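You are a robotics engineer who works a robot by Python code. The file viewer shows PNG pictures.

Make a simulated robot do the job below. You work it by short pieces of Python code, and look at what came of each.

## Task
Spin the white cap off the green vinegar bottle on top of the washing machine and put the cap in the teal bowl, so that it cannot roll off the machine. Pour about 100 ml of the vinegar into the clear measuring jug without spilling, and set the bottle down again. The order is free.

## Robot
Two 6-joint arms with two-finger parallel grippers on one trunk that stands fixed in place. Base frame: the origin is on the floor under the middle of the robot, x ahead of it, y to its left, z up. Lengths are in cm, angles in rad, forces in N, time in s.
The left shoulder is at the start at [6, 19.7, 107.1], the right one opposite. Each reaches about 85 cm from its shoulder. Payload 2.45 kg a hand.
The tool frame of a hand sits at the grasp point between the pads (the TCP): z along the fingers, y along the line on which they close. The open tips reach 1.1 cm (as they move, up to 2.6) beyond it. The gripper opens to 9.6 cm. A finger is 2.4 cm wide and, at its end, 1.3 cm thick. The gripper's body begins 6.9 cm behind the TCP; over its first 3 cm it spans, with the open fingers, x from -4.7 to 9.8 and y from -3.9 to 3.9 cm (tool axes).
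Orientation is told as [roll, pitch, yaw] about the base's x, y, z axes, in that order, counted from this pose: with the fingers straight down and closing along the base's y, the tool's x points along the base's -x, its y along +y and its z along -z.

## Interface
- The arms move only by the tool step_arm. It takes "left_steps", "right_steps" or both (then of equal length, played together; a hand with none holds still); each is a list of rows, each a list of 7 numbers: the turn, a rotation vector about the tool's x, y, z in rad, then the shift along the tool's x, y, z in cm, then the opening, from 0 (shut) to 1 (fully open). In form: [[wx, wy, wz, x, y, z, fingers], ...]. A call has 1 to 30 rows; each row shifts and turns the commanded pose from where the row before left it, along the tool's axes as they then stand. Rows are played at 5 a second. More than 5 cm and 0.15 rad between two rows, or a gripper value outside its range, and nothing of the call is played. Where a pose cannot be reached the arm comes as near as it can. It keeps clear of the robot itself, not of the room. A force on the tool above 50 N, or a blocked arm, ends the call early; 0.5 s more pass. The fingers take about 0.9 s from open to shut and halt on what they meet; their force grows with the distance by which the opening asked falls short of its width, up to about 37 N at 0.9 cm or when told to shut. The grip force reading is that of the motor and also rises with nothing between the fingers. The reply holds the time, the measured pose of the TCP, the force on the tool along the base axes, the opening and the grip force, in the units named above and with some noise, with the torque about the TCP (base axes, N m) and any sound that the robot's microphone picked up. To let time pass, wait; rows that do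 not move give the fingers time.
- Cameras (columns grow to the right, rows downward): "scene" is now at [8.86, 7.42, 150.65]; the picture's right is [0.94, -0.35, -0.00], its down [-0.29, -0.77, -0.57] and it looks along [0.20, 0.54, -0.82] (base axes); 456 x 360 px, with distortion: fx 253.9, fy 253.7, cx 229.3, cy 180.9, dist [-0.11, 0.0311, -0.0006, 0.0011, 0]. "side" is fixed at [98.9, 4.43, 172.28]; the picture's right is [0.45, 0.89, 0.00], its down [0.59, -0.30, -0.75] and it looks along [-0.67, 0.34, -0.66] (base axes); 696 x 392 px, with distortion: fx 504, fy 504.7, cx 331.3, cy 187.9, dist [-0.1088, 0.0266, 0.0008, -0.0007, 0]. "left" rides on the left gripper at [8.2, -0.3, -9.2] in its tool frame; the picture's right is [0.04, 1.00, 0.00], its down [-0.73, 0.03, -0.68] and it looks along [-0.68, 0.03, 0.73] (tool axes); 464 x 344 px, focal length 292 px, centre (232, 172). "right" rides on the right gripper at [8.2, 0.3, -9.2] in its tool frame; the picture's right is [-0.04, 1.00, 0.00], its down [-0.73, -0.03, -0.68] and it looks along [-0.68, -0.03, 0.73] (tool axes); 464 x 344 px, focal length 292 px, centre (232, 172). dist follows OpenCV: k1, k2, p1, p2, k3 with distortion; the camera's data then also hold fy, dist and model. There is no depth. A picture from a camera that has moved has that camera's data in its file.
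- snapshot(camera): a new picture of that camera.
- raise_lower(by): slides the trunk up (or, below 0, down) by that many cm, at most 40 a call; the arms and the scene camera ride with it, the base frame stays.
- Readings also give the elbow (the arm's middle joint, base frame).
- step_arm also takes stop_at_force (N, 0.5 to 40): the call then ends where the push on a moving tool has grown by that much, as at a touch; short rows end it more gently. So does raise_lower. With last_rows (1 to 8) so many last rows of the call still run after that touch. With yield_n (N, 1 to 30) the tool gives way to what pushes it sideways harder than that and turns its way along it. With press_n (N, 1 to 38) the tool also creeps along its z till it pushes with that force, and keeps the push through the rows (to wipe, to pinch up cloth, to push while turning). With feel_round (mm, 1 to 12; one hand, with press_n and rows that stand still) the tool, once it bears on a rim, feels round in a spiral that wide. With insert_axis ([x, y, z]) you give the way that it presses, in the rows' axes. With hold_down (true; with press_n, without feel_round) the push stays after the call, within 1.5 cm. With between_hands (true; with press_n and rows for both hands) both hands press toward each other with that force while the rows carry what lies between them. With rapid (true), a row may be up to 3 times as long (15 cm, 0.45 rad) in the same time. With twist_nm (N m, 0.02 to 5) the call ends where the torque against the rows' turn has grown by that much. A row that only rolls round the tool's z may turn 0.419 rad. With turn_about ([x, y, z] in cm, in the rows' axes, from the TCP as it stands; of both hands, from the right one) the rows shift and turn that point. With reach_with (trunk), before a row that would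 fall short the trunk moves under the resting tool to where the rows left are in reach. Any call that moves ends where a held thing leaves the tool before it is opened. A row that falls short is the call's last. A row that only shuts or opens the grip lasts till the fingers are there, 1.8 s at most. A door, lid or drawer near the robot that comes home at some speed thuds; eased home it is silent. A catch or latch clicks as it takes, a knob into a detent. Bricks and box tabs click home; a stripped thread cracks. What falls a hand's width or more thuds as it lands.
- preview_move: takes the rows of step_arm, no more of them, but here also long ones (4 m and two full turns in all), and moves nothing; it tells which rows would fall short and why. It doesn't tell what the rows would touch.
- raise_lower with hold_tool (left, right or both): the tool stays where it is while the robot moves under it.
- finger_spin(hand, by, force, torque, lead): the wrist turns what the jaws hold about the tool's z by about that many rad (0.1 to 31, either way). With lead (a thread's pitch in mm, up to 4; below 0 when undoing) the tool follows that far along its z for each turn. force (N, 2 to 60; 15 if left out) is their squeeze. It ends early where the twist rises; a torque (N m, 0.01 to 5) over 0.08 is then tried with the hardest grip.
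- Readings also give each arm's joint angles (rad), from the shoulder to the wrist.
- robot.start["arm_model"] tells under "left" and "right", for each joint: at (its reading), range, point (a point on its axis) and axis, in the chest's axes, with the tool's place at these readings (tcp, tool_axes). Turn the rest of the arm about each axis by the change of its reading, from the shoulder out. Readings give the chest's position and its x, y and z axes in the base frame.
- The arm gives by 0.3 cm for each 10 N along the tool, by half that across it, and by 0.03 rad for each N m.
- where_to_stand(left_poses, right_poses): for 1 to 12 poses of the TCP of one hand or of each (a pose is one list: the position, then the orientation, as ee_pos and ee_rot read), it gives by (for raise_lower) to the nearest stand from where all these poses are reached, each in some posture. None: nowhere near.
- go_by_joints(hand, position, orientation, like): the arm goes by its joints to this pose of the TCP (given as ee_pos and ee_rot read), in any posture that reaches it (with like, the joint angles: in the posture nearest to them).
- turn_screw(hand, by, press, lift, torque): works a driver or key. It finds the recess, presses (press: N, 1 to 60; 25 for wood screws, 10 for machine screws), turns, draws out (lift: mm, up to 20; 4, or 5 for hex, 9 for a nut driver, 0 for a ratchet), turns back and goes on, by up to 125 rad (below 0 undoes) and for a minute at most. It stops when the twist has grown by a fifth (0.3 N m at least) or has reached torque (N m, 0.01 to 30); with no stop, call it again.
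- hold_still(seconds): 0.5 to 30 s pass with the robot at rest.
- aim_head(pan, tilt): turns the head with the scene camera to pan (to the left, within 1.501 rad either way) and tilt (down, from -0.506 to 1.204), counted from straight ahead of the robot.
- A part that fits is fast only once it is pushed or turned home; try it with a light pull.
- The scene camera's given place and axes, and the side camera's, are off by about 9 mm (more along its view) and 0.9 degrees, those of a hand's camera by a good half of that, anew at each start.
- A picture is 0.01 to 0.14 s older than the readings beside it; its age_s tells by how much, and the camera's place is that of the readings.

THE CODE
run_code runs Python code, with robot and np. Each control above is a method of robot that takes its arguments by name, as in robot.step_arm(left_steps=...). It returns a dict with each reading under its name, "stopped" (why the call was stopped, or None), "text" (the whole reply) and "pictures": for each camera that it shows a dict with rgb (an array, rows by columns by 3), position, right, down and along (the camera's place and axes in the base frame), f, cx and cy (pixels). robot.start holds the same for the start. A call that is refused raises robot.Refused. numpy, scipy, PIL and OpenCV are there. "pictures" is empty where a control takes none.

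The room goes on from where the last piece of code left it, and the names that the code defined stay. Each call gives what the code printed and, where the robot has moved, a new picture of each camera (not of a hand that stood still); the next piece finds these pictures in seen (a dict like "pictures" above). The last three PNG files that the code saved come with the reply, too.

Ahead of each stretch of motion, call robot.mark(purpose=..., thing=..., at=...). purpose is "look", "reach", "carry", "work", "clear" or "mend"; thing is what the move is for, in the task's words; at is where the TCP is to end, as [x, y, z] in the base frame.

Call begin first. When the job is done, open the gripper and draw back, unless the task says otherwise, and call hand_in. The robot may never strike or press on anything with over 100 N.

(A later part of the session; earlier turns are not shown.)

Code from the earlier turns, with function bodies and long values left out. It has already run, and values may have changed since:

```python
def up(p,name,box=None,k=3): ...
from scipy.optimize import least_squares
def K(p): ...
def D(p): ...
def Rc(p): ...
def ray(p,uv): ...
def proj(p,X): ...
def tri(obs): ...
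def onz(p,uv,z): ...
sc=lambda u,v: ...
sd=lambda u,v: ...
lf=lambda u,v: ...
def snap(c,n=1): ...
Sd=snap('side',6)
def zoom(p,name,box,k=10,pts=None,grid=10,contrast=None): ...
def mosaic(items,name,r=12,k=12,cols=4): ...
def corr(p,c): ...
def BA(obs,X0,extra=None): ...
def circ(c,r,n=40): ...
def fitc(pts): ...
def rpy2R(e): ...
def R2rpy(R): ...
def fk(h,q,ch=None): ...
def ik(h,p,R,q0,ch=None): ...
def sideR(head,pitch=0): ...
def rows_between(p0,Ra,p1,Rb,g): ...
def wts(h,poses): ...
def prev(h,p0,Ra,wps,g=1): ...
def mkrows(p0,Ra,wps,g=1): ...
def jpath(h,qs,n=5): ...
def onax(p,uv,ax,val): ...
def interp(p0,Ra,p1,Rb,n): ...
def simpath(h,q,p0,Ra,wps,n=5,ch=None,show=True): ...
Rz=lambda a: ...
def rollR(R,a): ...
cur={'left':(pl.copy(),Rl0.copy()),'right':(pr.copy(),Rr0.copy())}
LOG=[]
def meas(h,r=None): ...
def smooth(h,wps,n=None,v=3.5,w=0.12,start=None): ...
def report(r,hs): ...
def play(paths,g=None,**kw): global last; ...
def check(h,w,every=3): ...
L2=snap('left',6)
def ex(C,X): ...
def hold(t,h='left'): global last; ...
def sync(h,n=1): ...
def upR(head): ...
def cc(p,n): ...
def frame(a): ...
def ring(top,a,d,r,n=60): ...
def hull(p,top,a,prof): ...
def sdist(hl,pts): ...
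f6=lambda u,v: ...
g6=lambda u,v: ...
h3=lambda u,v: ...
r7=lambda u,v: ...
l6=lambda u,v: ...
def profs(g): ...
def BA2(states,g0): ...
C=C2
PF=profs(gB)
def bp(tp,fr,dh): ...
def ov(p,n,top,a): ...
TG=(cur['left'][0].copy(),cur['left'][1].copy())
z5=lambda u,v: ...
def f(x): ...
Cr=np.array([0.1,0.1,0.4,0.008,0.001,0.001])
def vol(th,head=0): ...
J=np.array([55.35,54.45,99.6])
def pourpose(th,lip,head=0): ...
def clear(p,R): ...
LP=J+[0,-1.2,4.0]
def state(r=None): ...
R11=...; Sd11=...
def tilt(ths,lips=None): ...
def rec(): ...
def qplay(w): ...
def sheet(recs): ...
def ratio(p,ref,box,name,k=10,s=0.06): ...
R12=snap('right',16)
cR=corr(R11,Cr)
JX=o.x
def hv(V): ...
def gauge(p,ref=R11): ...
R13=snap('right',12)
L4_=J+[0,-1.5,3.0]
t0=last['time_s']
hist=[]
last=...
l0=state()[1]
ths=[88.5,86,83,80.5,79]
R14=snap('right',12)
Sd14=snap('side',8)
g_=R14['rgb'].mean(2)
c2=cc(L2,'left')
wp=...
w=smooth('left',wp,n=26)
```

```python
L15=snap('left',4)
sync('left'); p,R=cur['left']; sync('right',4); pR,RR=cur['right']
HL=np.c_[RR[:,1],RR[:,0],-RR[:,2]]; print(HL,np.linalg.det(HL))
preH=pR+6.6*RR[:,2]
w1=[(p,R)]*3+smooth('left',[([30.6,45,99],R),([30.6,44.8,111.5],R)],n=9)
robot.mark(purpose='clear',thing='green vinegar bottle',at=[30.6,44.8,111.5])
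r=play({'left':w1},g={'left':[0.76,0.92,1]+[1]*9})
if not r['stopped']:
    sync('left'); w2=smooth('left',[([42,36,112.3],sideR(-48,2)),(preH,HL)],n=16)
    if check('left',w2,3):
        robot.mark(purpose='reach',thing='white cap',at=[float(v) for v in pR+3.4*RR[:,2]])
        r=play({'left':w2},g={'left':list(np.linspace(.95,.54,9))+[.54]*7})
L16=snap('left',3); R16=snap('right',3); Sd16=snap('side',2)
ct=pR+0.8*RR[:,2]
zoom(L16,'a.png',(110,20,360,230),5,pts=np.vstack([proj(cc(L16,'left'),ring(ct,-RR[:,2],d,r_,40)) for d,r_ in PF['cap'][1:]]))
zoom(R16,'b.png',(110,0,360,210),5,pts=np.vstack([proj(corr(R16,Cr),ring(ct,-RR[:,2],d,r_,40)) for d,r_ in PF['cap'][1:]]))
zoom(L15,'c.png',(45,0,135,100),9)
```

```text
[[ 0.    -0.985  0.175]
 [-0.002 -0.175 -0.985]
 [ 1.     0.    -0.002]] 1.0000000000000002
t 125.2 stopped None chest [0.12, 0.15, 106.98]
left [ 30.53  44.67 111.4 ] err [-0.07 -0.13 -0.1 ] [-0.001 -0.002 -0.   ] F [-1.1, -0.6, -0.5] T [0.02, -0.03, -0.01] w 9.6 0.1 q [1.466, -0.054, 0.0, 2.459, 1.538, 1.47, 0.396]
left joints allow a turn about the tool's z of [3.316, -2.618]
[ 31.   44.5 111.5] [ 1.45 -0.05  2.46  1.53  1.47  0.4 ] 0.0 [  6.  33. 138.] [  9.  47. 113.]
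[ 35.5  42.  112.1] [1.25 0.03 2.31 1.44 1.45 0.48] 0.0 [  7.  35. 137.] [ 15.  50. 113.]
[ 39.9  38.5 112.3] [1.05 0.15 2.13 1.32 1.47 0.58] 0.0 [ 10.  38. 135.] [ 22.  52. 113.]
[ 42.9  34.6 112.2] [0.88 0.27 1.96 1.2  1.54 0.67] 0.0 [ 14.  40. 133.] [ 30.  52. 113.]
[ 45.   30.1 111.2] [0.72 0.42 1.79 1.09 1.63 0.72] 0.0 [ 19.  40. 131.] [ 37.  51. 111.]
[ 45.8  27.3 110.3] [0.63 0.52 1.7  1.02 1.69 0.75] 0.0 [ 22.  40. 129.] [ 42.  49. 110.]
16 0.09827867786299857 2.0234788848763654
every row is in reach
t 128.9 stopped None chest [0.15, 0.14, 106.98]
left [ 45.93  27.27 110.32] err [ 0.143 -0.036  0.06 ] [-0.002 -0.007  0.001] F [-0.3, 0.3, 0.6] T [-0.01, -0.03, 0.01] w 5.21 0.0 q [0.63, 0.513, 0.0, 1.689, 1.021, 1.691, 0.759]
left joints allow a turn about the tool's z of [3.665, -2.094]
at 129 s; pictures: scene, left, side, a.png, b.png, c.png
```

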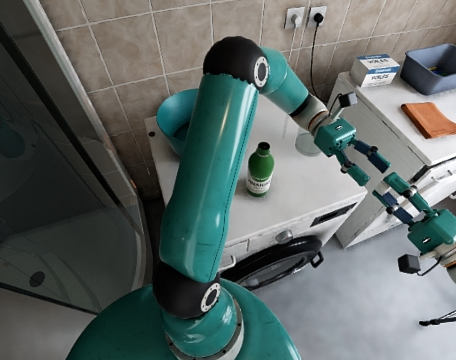

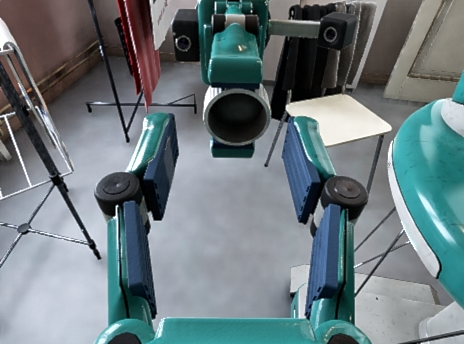

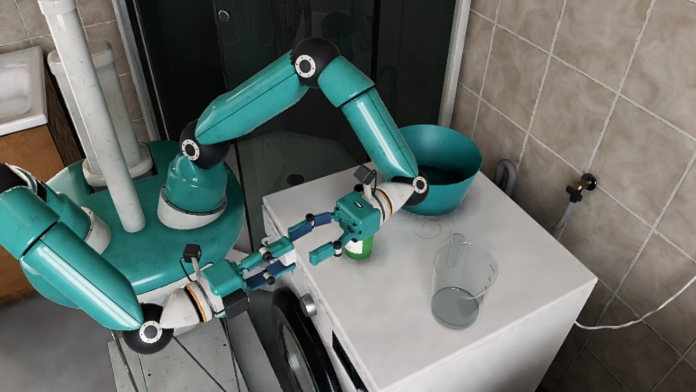

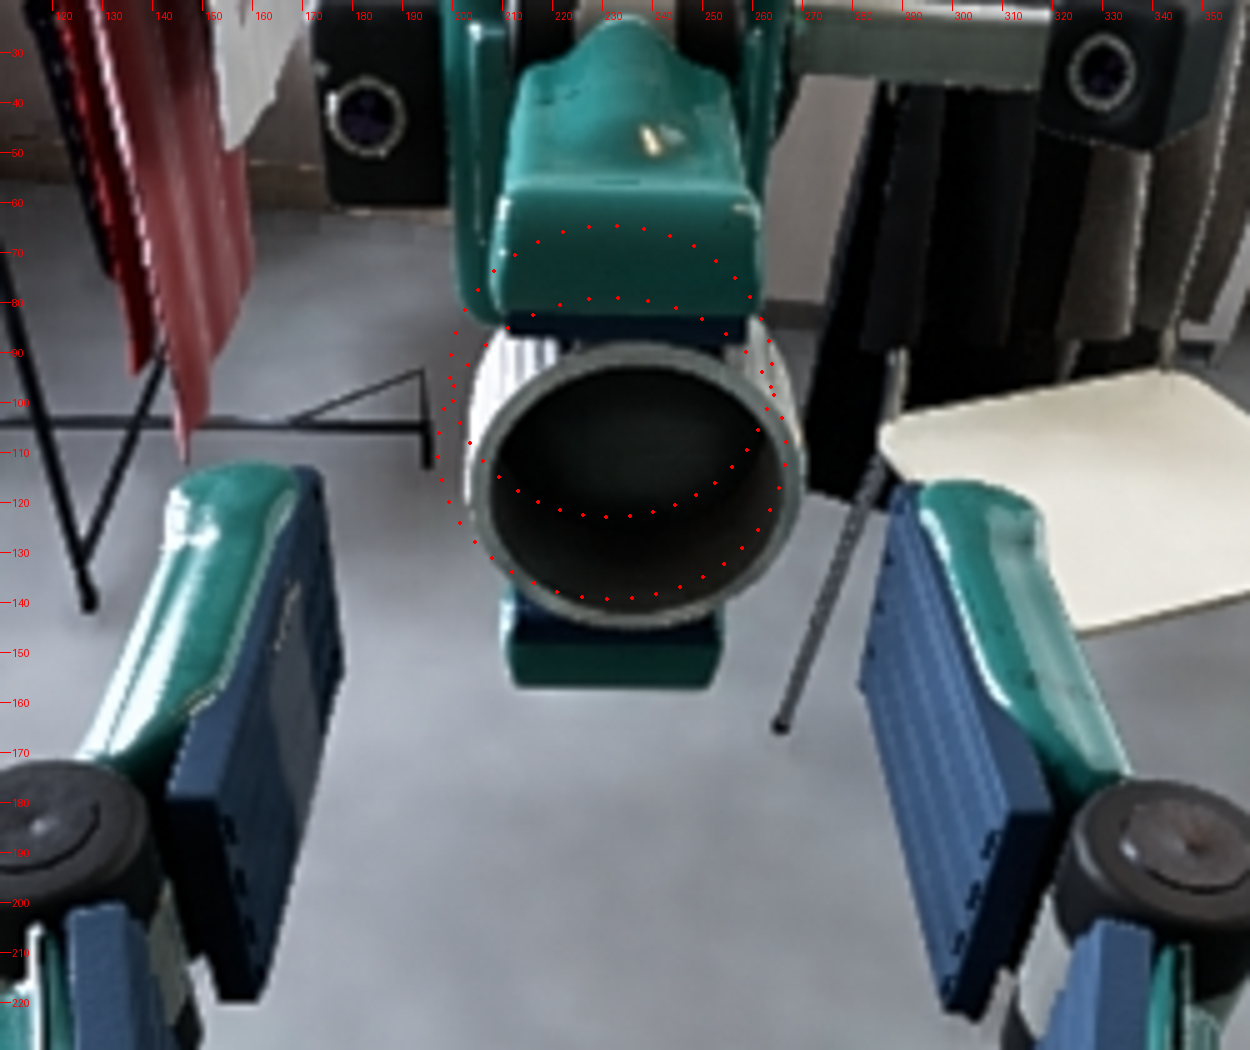

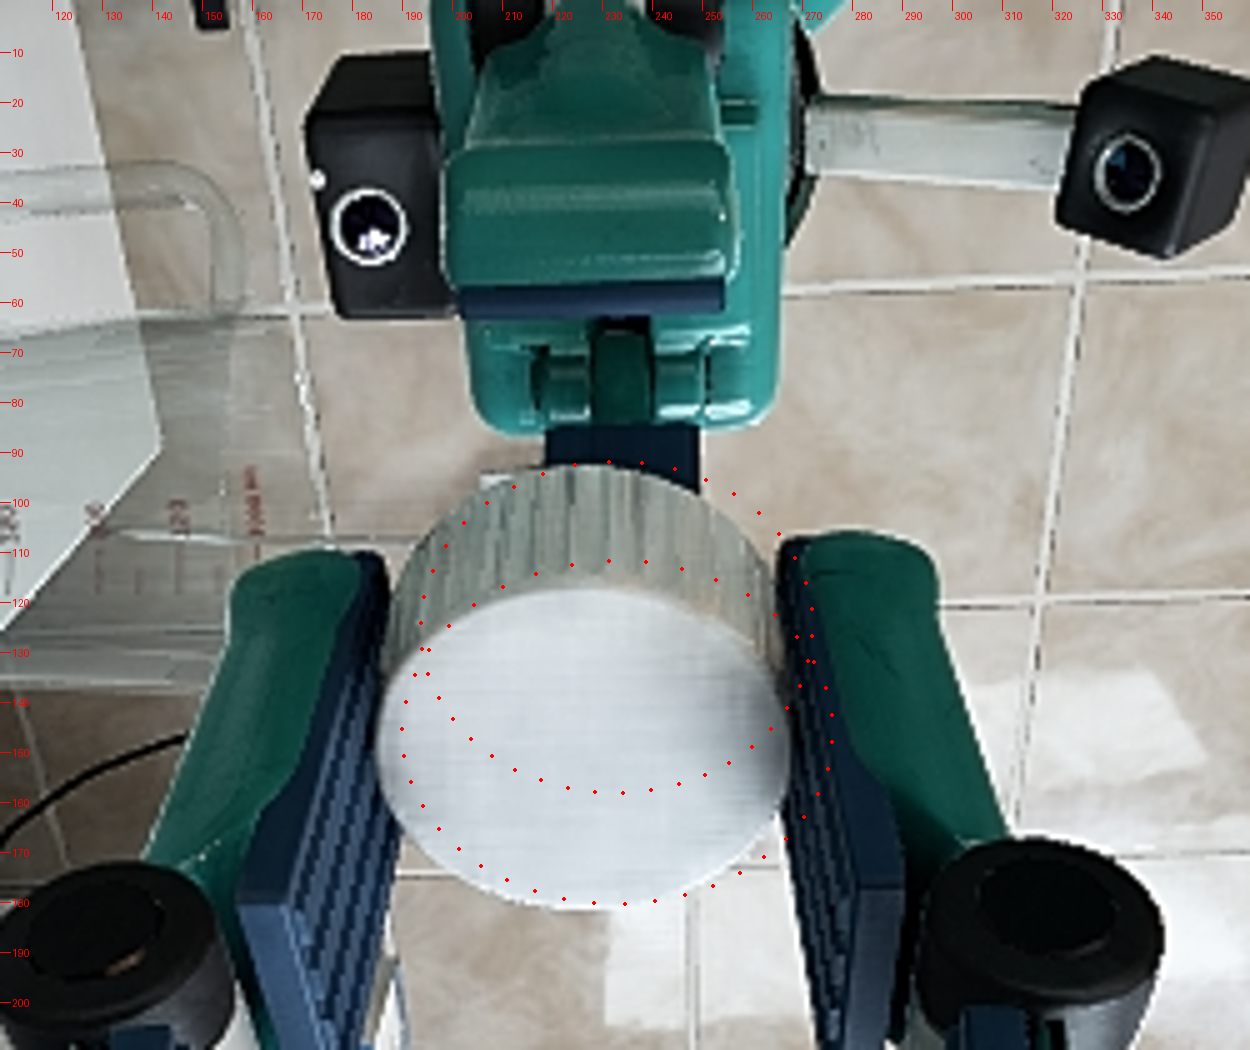

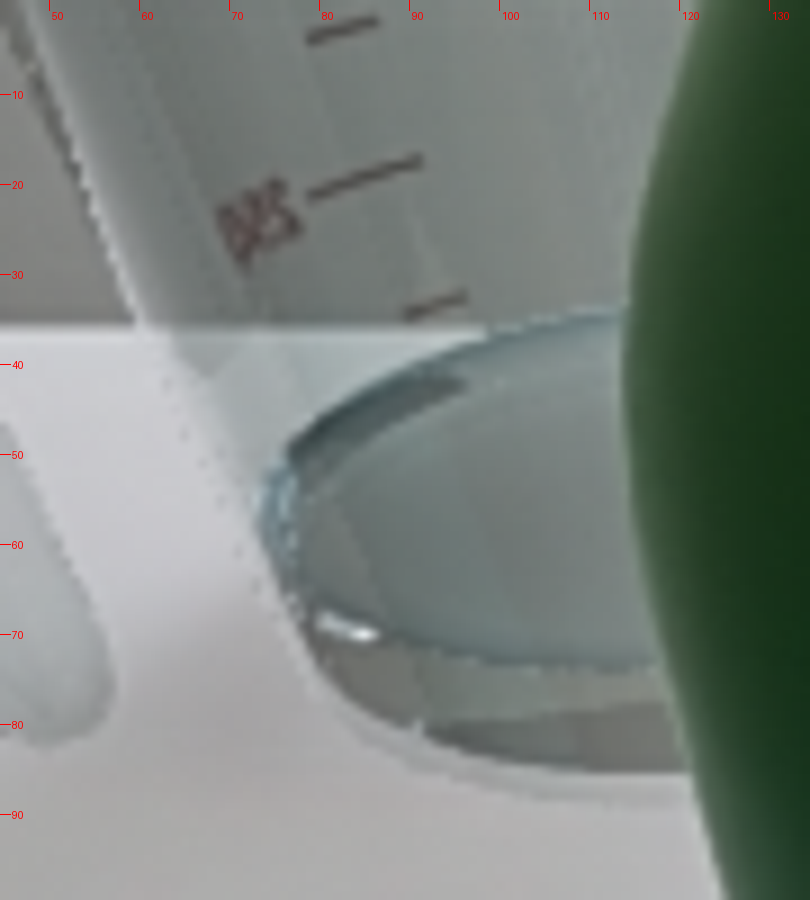

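```python
y5=lambda u,v:(110+u/5-.5,20+v/5-.5)
pcl=[(-1,1,0,y5(320,470)),(-1,-1,0,y5(345,675)),(-1,1,1,y5(213,798)),(-1,-1,1,y5(260,1001)),(1,1,0,y5(893,484)),(1,-1,0,y5(860,685)),(1,1,1,y5(1007,812)),(1,-1,1,y5(943,1014))]
pL,RL=meas('left')
def f(x):
    c=corr(L16,x[:6]); r=[]
    for sy,sx,k,uv in pcl: r+=list(proj(c,pL+RL@[sx*1.14,sy*(5.21+x[6])/2,(2.35,-2.1)[k]])[0]-uv)
    return np.array(r+list(x[:3]/np.array([.27,.27,.4]))+list((x[3:6]-C['left'][3:])/.003)+[x[6]/.3])
o=least_squares(f,np.r_[C['left'],0],x_scale='jac'); print(o.x,o.fun); cl=corr(L16,o.x[:6])
rimp=[y5(*x) for x in [(467,482),(520,385),(635,341),(750,378),(805,478),(755,585),(635,628),(510,578)]]
for rad in (1.80,1.84,1.88):
    o2=least_squares(lambda x:sdist(hull(cl,pL+RL@x,RL[:,2]+[0,0,1e-4],[(0,rad)]),rimp),[0,0,4]); print(rad,o2.x,np.abs(o2.fun).max())
print('kinematic',RL.T@(pR+2.57*RR[:,2]-pL))
```

```text
[-0.025 -0.115 -0.501 -0.004  0.001  0.01   0.341] [-1.506 -0.126 -1.793 -3.144  1.823  1.643  0.783  0.55   2.16   0.101  1.384 -2.796 -1.946  1.846 -0.92   0.075 -0.094 -0.424 -1.254  1.876 -0.038  0.182
  1.135]
1.8 [-0.088  0.337  3.945] 0.46967428512009585
1.84 [-0.28   0.351  4.243] 0.4696743266684571
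1.88 [-0.472  0.365  4.541] 0.46967425378232996
kinematic [-0.034  0.128  3.971]
at 129 s; pictures: none, as the robot has not moved
```

```python
sync('left'); p,R=cur['left']; tgt=p+R@np.array([-0.1,0.24,3.15])
r=play({'left':smooth('left',[(tgt,R)],n=5)})
p,R=meas('left'); print(RR.T@(p-pR))
if not r['stopped']:
    sync('left'); r=play({'left':[cur['left']]*4},g={'left':[0.44,0,0,0]}); print(r['right_wrist_force'],r['right_grip_width'])
```

```text
t 130.5 stopped None chest [0.15, 0.15, 106.98]
left [ 46.28  24.28 110.24] err [0.04  0.153 0.048] [ 0.002 -0.004  0.001] F [0.8, 0.0, -0.4] T [-0.01, 0.0, -0.01] w 5.21 0.0 q [0.574, 0.496, 0.0, 1.768, 1.054, 1.62, 0.728]
left joints allow a turn about the tool's z of [3.665, -2.269]
[ 0.044 -0.013  3.535]
t 131.8 stopped None chest [0.15, 0.15, 106.98]
left [ 46.28  24.24 110.25] err [ 0.   -0.04  0.01] [-0.002  0.002 -0.002] F [-3.6, 0.3, 0.5] T [-0.03, 0.02, 0.0] w 3.57 36.6 q [0.574, 0.496, 0.0, 1.768, 1.054, 1.621, 0.73]
left_mean force [-1.24, -0.1, 0.33]
right_mean force [1.49, 0.32, -0.61]
left joints allow a turn about the tool's z of [3.665, -2.269]
[2.8, 0.0, -1.5] 3.47
at 132 s; pictures: scene, left, side
```

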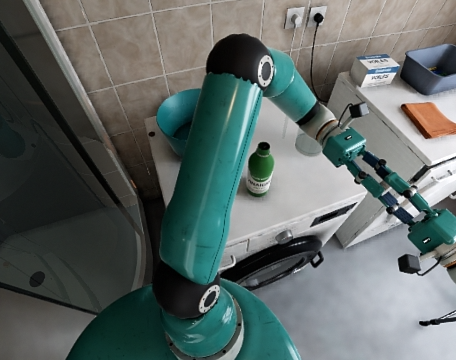

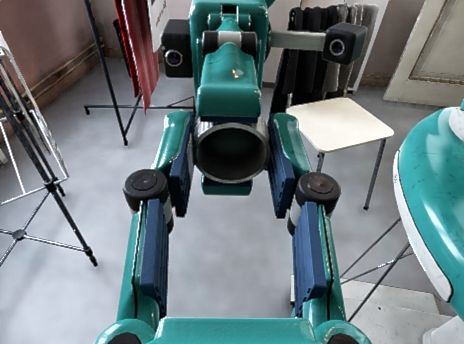

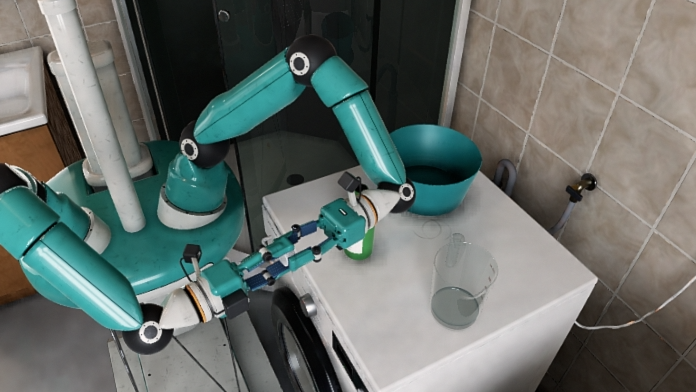

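```python
sync('right'); p,R=cur['right']; back=p-9*R[:,2]
robot.mark(purpose='clear',thing='white cap',at=[float(v) for v in back])
r=play({'right':[(p,R)]*3+smooth('right',[(back,R)],n=6)},g={'right':[0.48,0.6,0.72,0.85,1,1,1,1,1]})
print(r['left_grip_width'])
if not r['stopped'] and r['left_grip_width']>3.2:
    sync('left'); RB=sideR(-65,90); PB=np.array([20,73,89.2])
    w=smooth('left',[([42,38,114],sideR(-76,32)),([30,60,112],sideR(-69,72)),([20.8,72.3,100],RB),(PB,RB)],n=28)
    if check('left',w,2):
        robot.mark(purpose='carry',thing='white cap',at=[20,73,88.0])
        r=play({'left':w})
```

```text
t 135.1 stopped None chest [0.15, 0.14, 106.98]
right [ 48.78  12.02 110.1 ] err [0.263 0.103 0.08 ] [-0.    -0.     0.003] F [-0.1, 0.7, -0.1] T [0.01, 0.02, -0.02] w 9.62 0.1 q [-0.22, 0.836, 0.0, 1.639, 1.379, 1.283, -0.805]
right joints allow a turn about the tool's z of [3.665, -2.094]
3.57
[ 46.3  24.6 110.4] [0.58 0.49 1.76 1.04 1.62 0.74] 0.0 [ 22.  39. 130.] [ 42.  46. 111.]
[ 45.6  27.1 111.4] [0.61 0.43 1.71 0.96 1.61 0.82] 0.0 [ 20.  39. 131.] [ 42.  49. 114.]
[ 44.4  31.4 112.9] [0.65 0.35 1.6  0.82 1.63 0.94] 0.0 [ 18.  39. 132.] [ 40.  52. 120.]
[ 42.5  36.6 113.9] [0.71 0.3  1.47 0.66 1.67 1.02] 0.0 [ 16.  39. 133.] [ 38.  55. 125.]
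[ 40.3  42.  113.9] [0.77 0.29 1.35 0.51 1.71 1.05] 0.0 [ 15.  39. 133.] [ 36.  58. 128.]
[ 37.5  47.6 113.6] [0.85 0.28 1.24 0.36 1.73 1.03] 0.0 [ 15.  39. 133.] [ 33.  61. 131.]
[ 34.3  53.1 113.1] [0.92 0.29 1.14 0.22 1.72 0.99] 0.0 [ 14.  40. 133.] [ 31.  63. 132.]
[ 31.2  58.2 112.3] [0.99 0.31 1.06 0.1  1.7  0.93] 0.0 [ 13.  41. 132.] [ 28.  66. 133.]
[ 28.1  62.8 111. ] [1.07 0.34 1.01 0.01 1.64 0.87] 0.0 [ 13.  42. 131.] [ 26.  68. 133.]
[ 24.5  67.7 107.5] [ 1.15  0.37  1.03 -0.06  1.5   0.82] 0.0 [ 12.  43. 130.] [ 24.  70. 130.]
[ 21.7  71.3 102.9] [ 1.22  0.42  1.07 -0.11  1.33  0.79] 0.0 [ 12.  45. 129.] [ 22.  72. 125.]
[20.5 72.5 98. ] [ 1.26  0.48  1.14 -0.11  1.19  0.77] 0.0 [ 12.  46. 127.] [ 21.  73. 120.]
[20.1 72.9 92.9] [ 1.28  0.55  1.19 -0.11  1.07  0.76] 0.0 [ 12.  47. 126.] [ 20.  73. 115.]
[20.  73.  89.6] [ 1.29  0.6   1.21 -0.11  1.    0.76] 0.0 [ 12.  48. 124.] [ 20.  73. 112.]
[20.  73.  89.2] [ 1.29  0.6   1.21 -0.11  0.99  0.76] 0.0 [ 12.  48. 124.] [ 20.  73. 111.]
28 0.1007660667535952 3.521127193723403
every row is in reach
t 141.4 stopped None chest [0.14, 0.15, 106.98]
left [19.97 72.86 88.71] err [-0.03 -0.14 -0.49] [0.001 0.007 0.003] F [0.4, 0.5, -0.4] T [-0.02, -0.01, 0.01] w 3.57 37.0 q [1.295, 0.607, 0.0, 1.211, -0.103, 0.993, 0.749]
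left joints allow a turn about the tool's z of [3.665, -2.269]
at 141 s; pictures: scene, right, left, side
```

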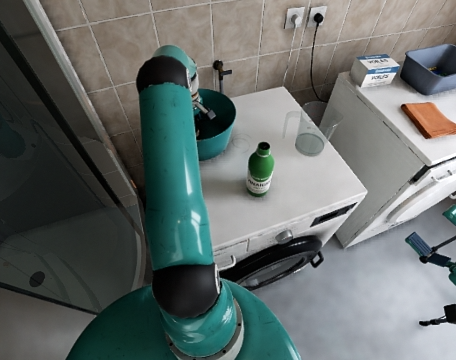

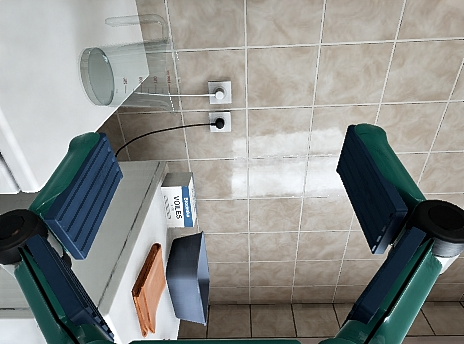

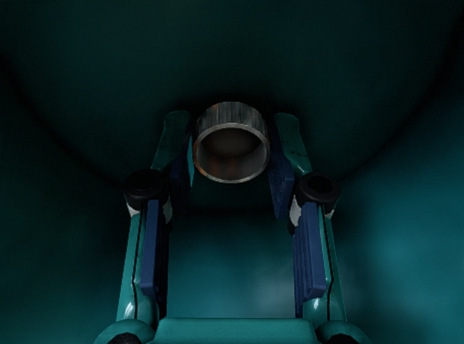

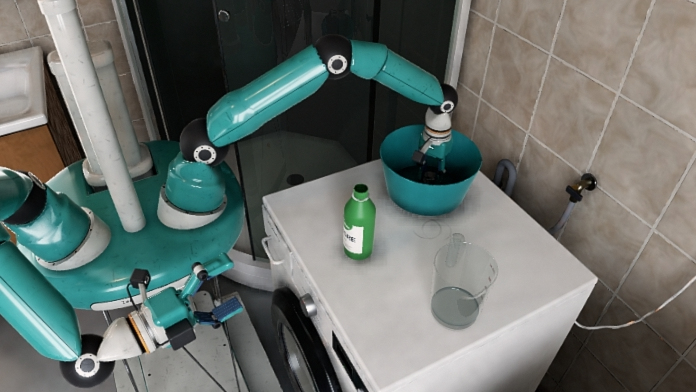

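```python
sync('left'); p,R=cur['left']
r=play({'left':[(p-[0,0,d],R) for d in (0.2,0.38,0.52,0.64,0.76,0.88,1.0,1.12)]},stop_at_force=2.5)
sync('left'); p,R=cur['left']; end=np.array([20.5,68,113.])
w=[(p,R)]*3+smooth('left',[([20,72.6,101],R),(end,R)],n=11)
if check('left',w,20):
    robot.mark(purpose='clear',thing='white cap',at=[float(v) for v in end])
    r=play({'left':w},g={'left':[0.46,0.55,0.62,0.7,0.8,0.9]+[1]*8})
Lf=snap('left',3); Sdf=snap('side',6); Sf=snap('scene',6); Rf=snap('right',4)
zoom(Sdf,'a.png',(250,100,620,392),4,grid=0); zoom(Sf,'b.png',(130,60,390,280),5,grid=0); ratio(Sdf,Sd,(250,100,620,392),'c.png',3,0.12)
```

```text
t 143.4 stopped stopped in row 8 (left hand): the force on the tool changed by as much as was asked; the commanded pose now lies on the row's line, as far along as the tool got chest [0.13, 0.14, 106.98]
left [19.86 72.66 88.11] err [0. 0. 0.] [0. 0. 0.] F [-0.6, -0.1, 1.5] T [0.0, 0.03, 0.03] w 3.57 37.5 q [1.297, 0.616, 0.0, 1.218, -0.105, 0.977, 0.749]
left joints allow a turn about the tool's z of [3.665, -2.269]
stopped in row 8 (left hand) the force on the tool changed by as much as was asked; the commanded pose now lies on the row's line, as far along as the tool got
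[19.9 72.7 88.1] [ 1.3   0.61  1.23 -0.11  0.97  0.75] 0.0 [ 12.  49. 124.] [ 20.  73. 110.]
[ 20.5  68.  113. ] [ 1.19  0.26  1.02 -0.12  1.54  0.8 ] 0.0 [ 11.  41. 133.] [ 20.  68. 135.]
14 2.1684032608220516e-19 2.867749920508709
every row is in reach
t 148.2 stopped None chest [0.13, 0.15, 106.98]
left [ 20.63  68.14 112.82] err [ 0.13  0.14 -0.18] [-0.003 -0.001 -0.007] F [0.1, -0.1, -0.1] T [0.0, 0.01, -0.01] w 9.6 0.0 q [1.185, 0.278, 0.0, 0.997, -0.126, 1.548, 0.806]
left joints allow a turn about the tool's z of [3.665, -2.094]
at 148 s; pictures: scene, left, side, a.png, b.png, c.png
```

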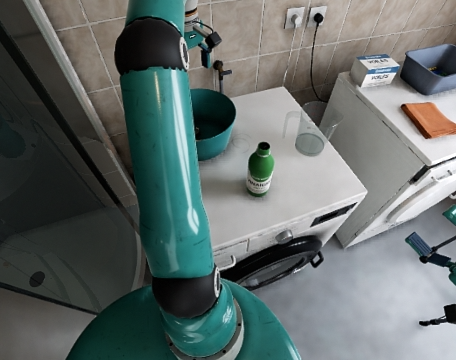

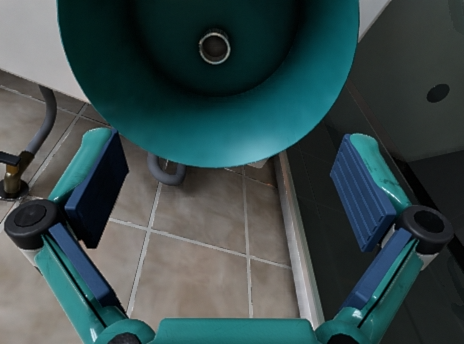

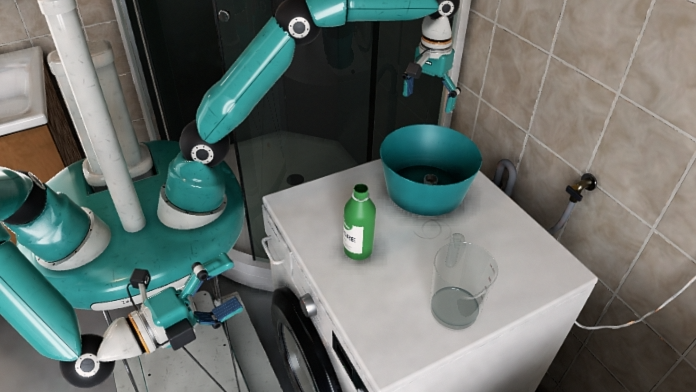

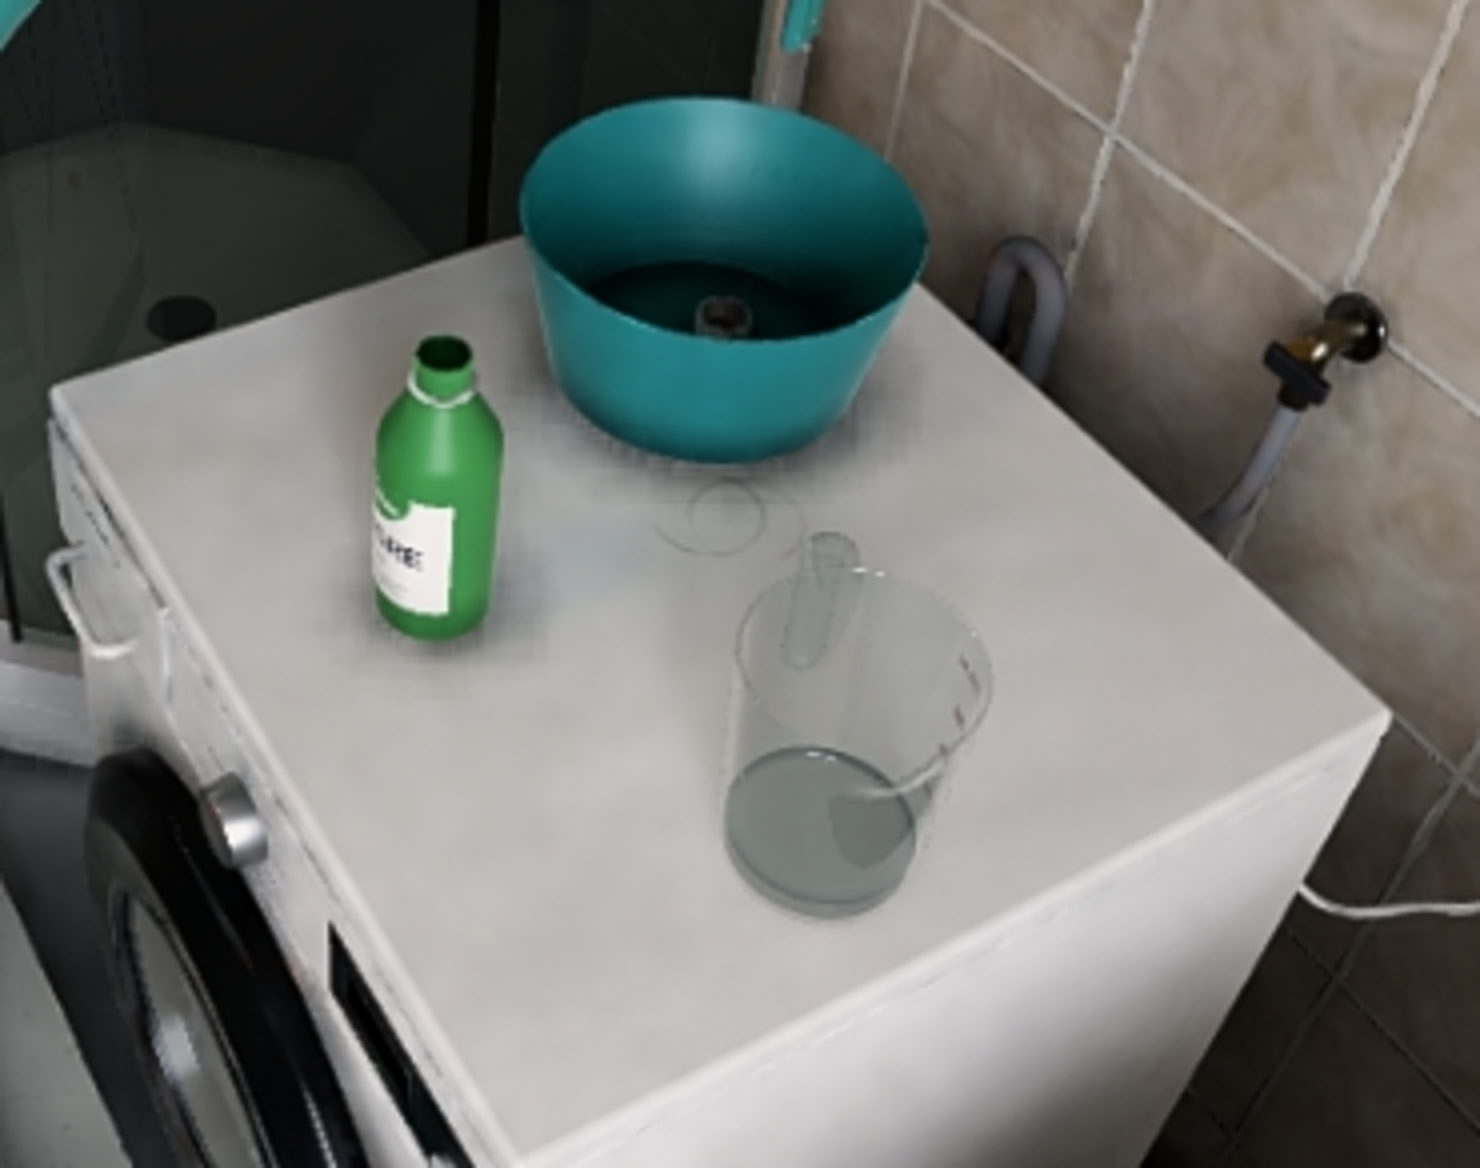

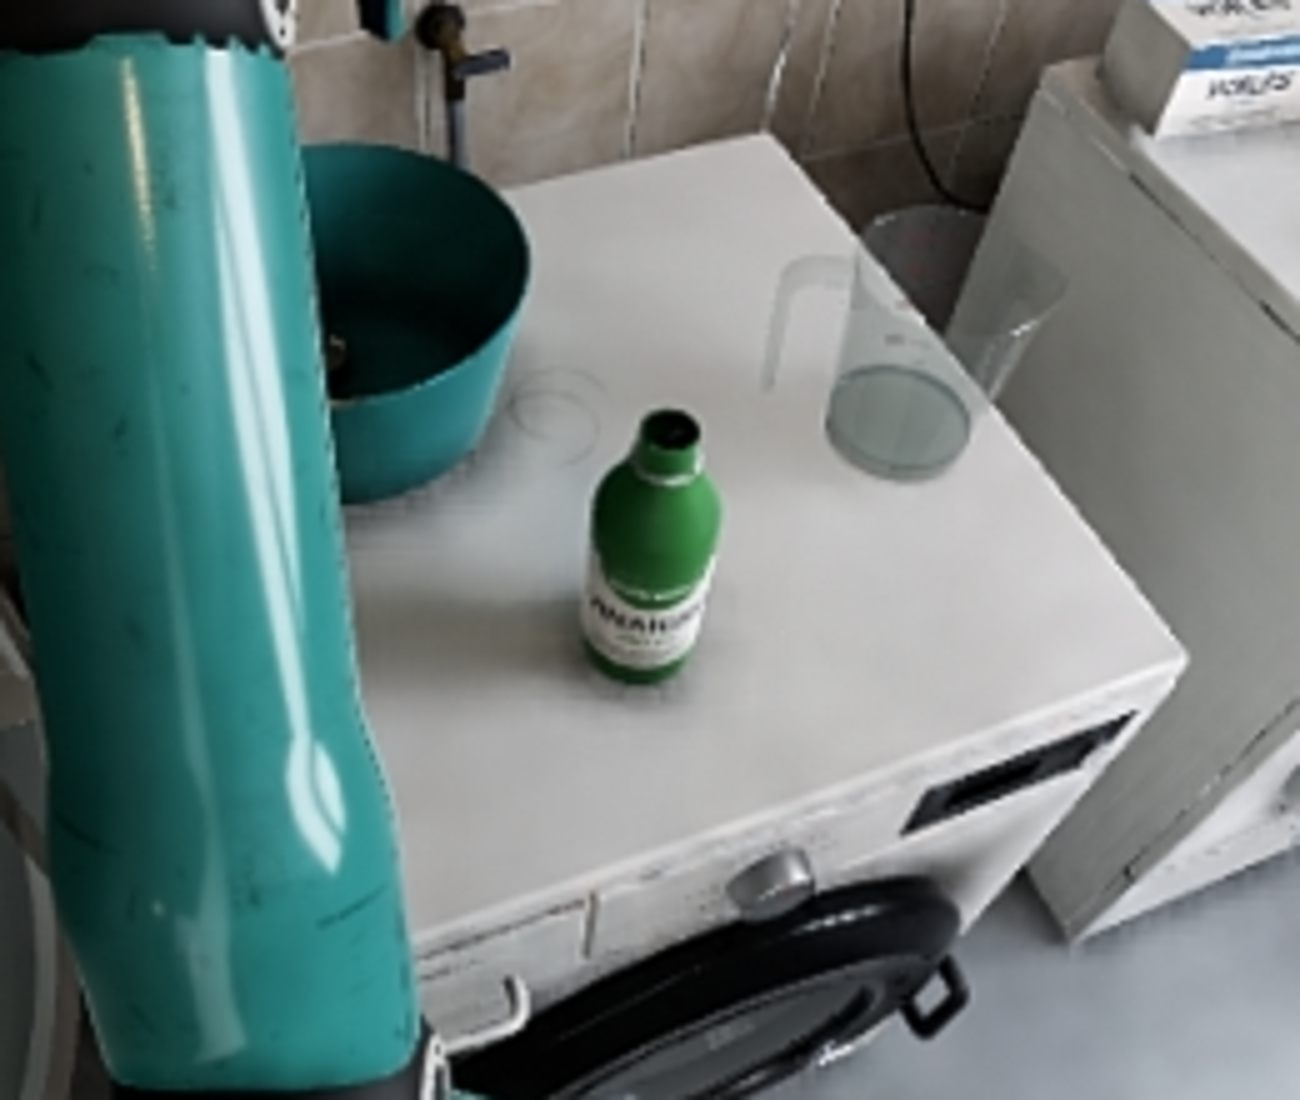

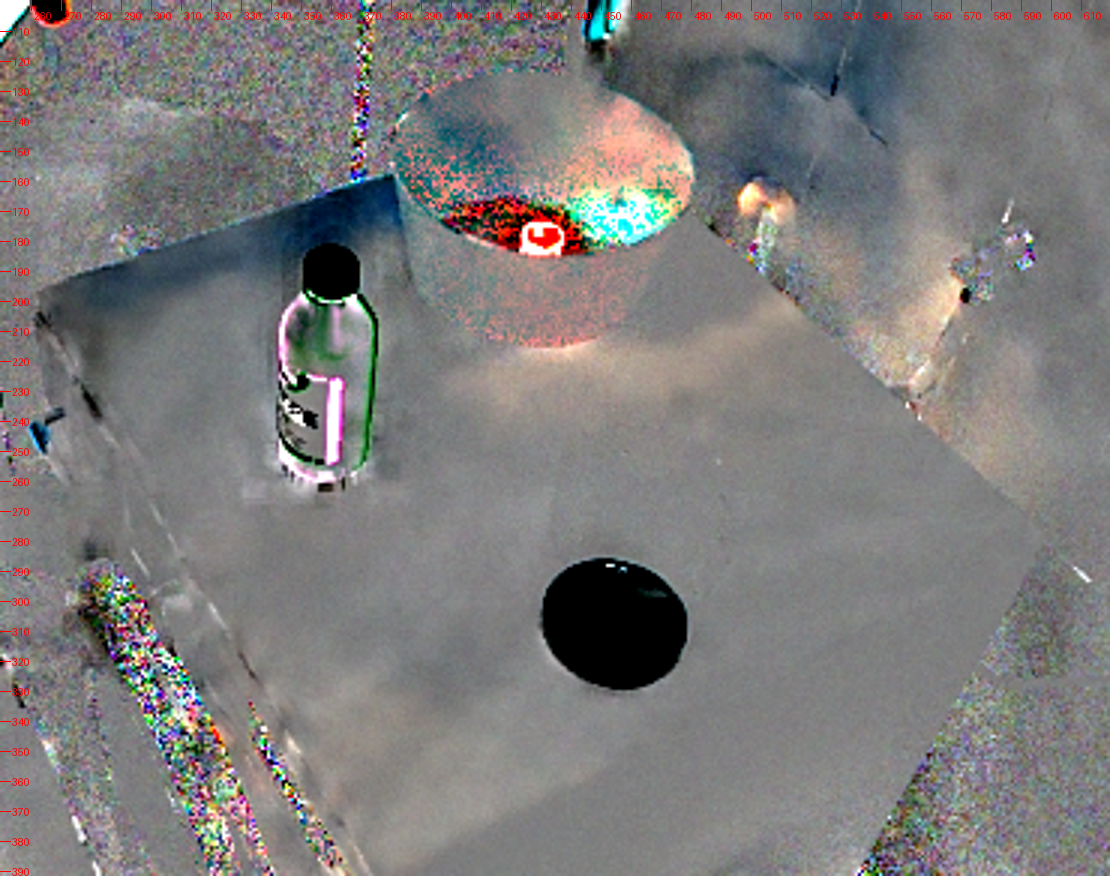

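Request:
hand_in()

```text
Handed in.
```

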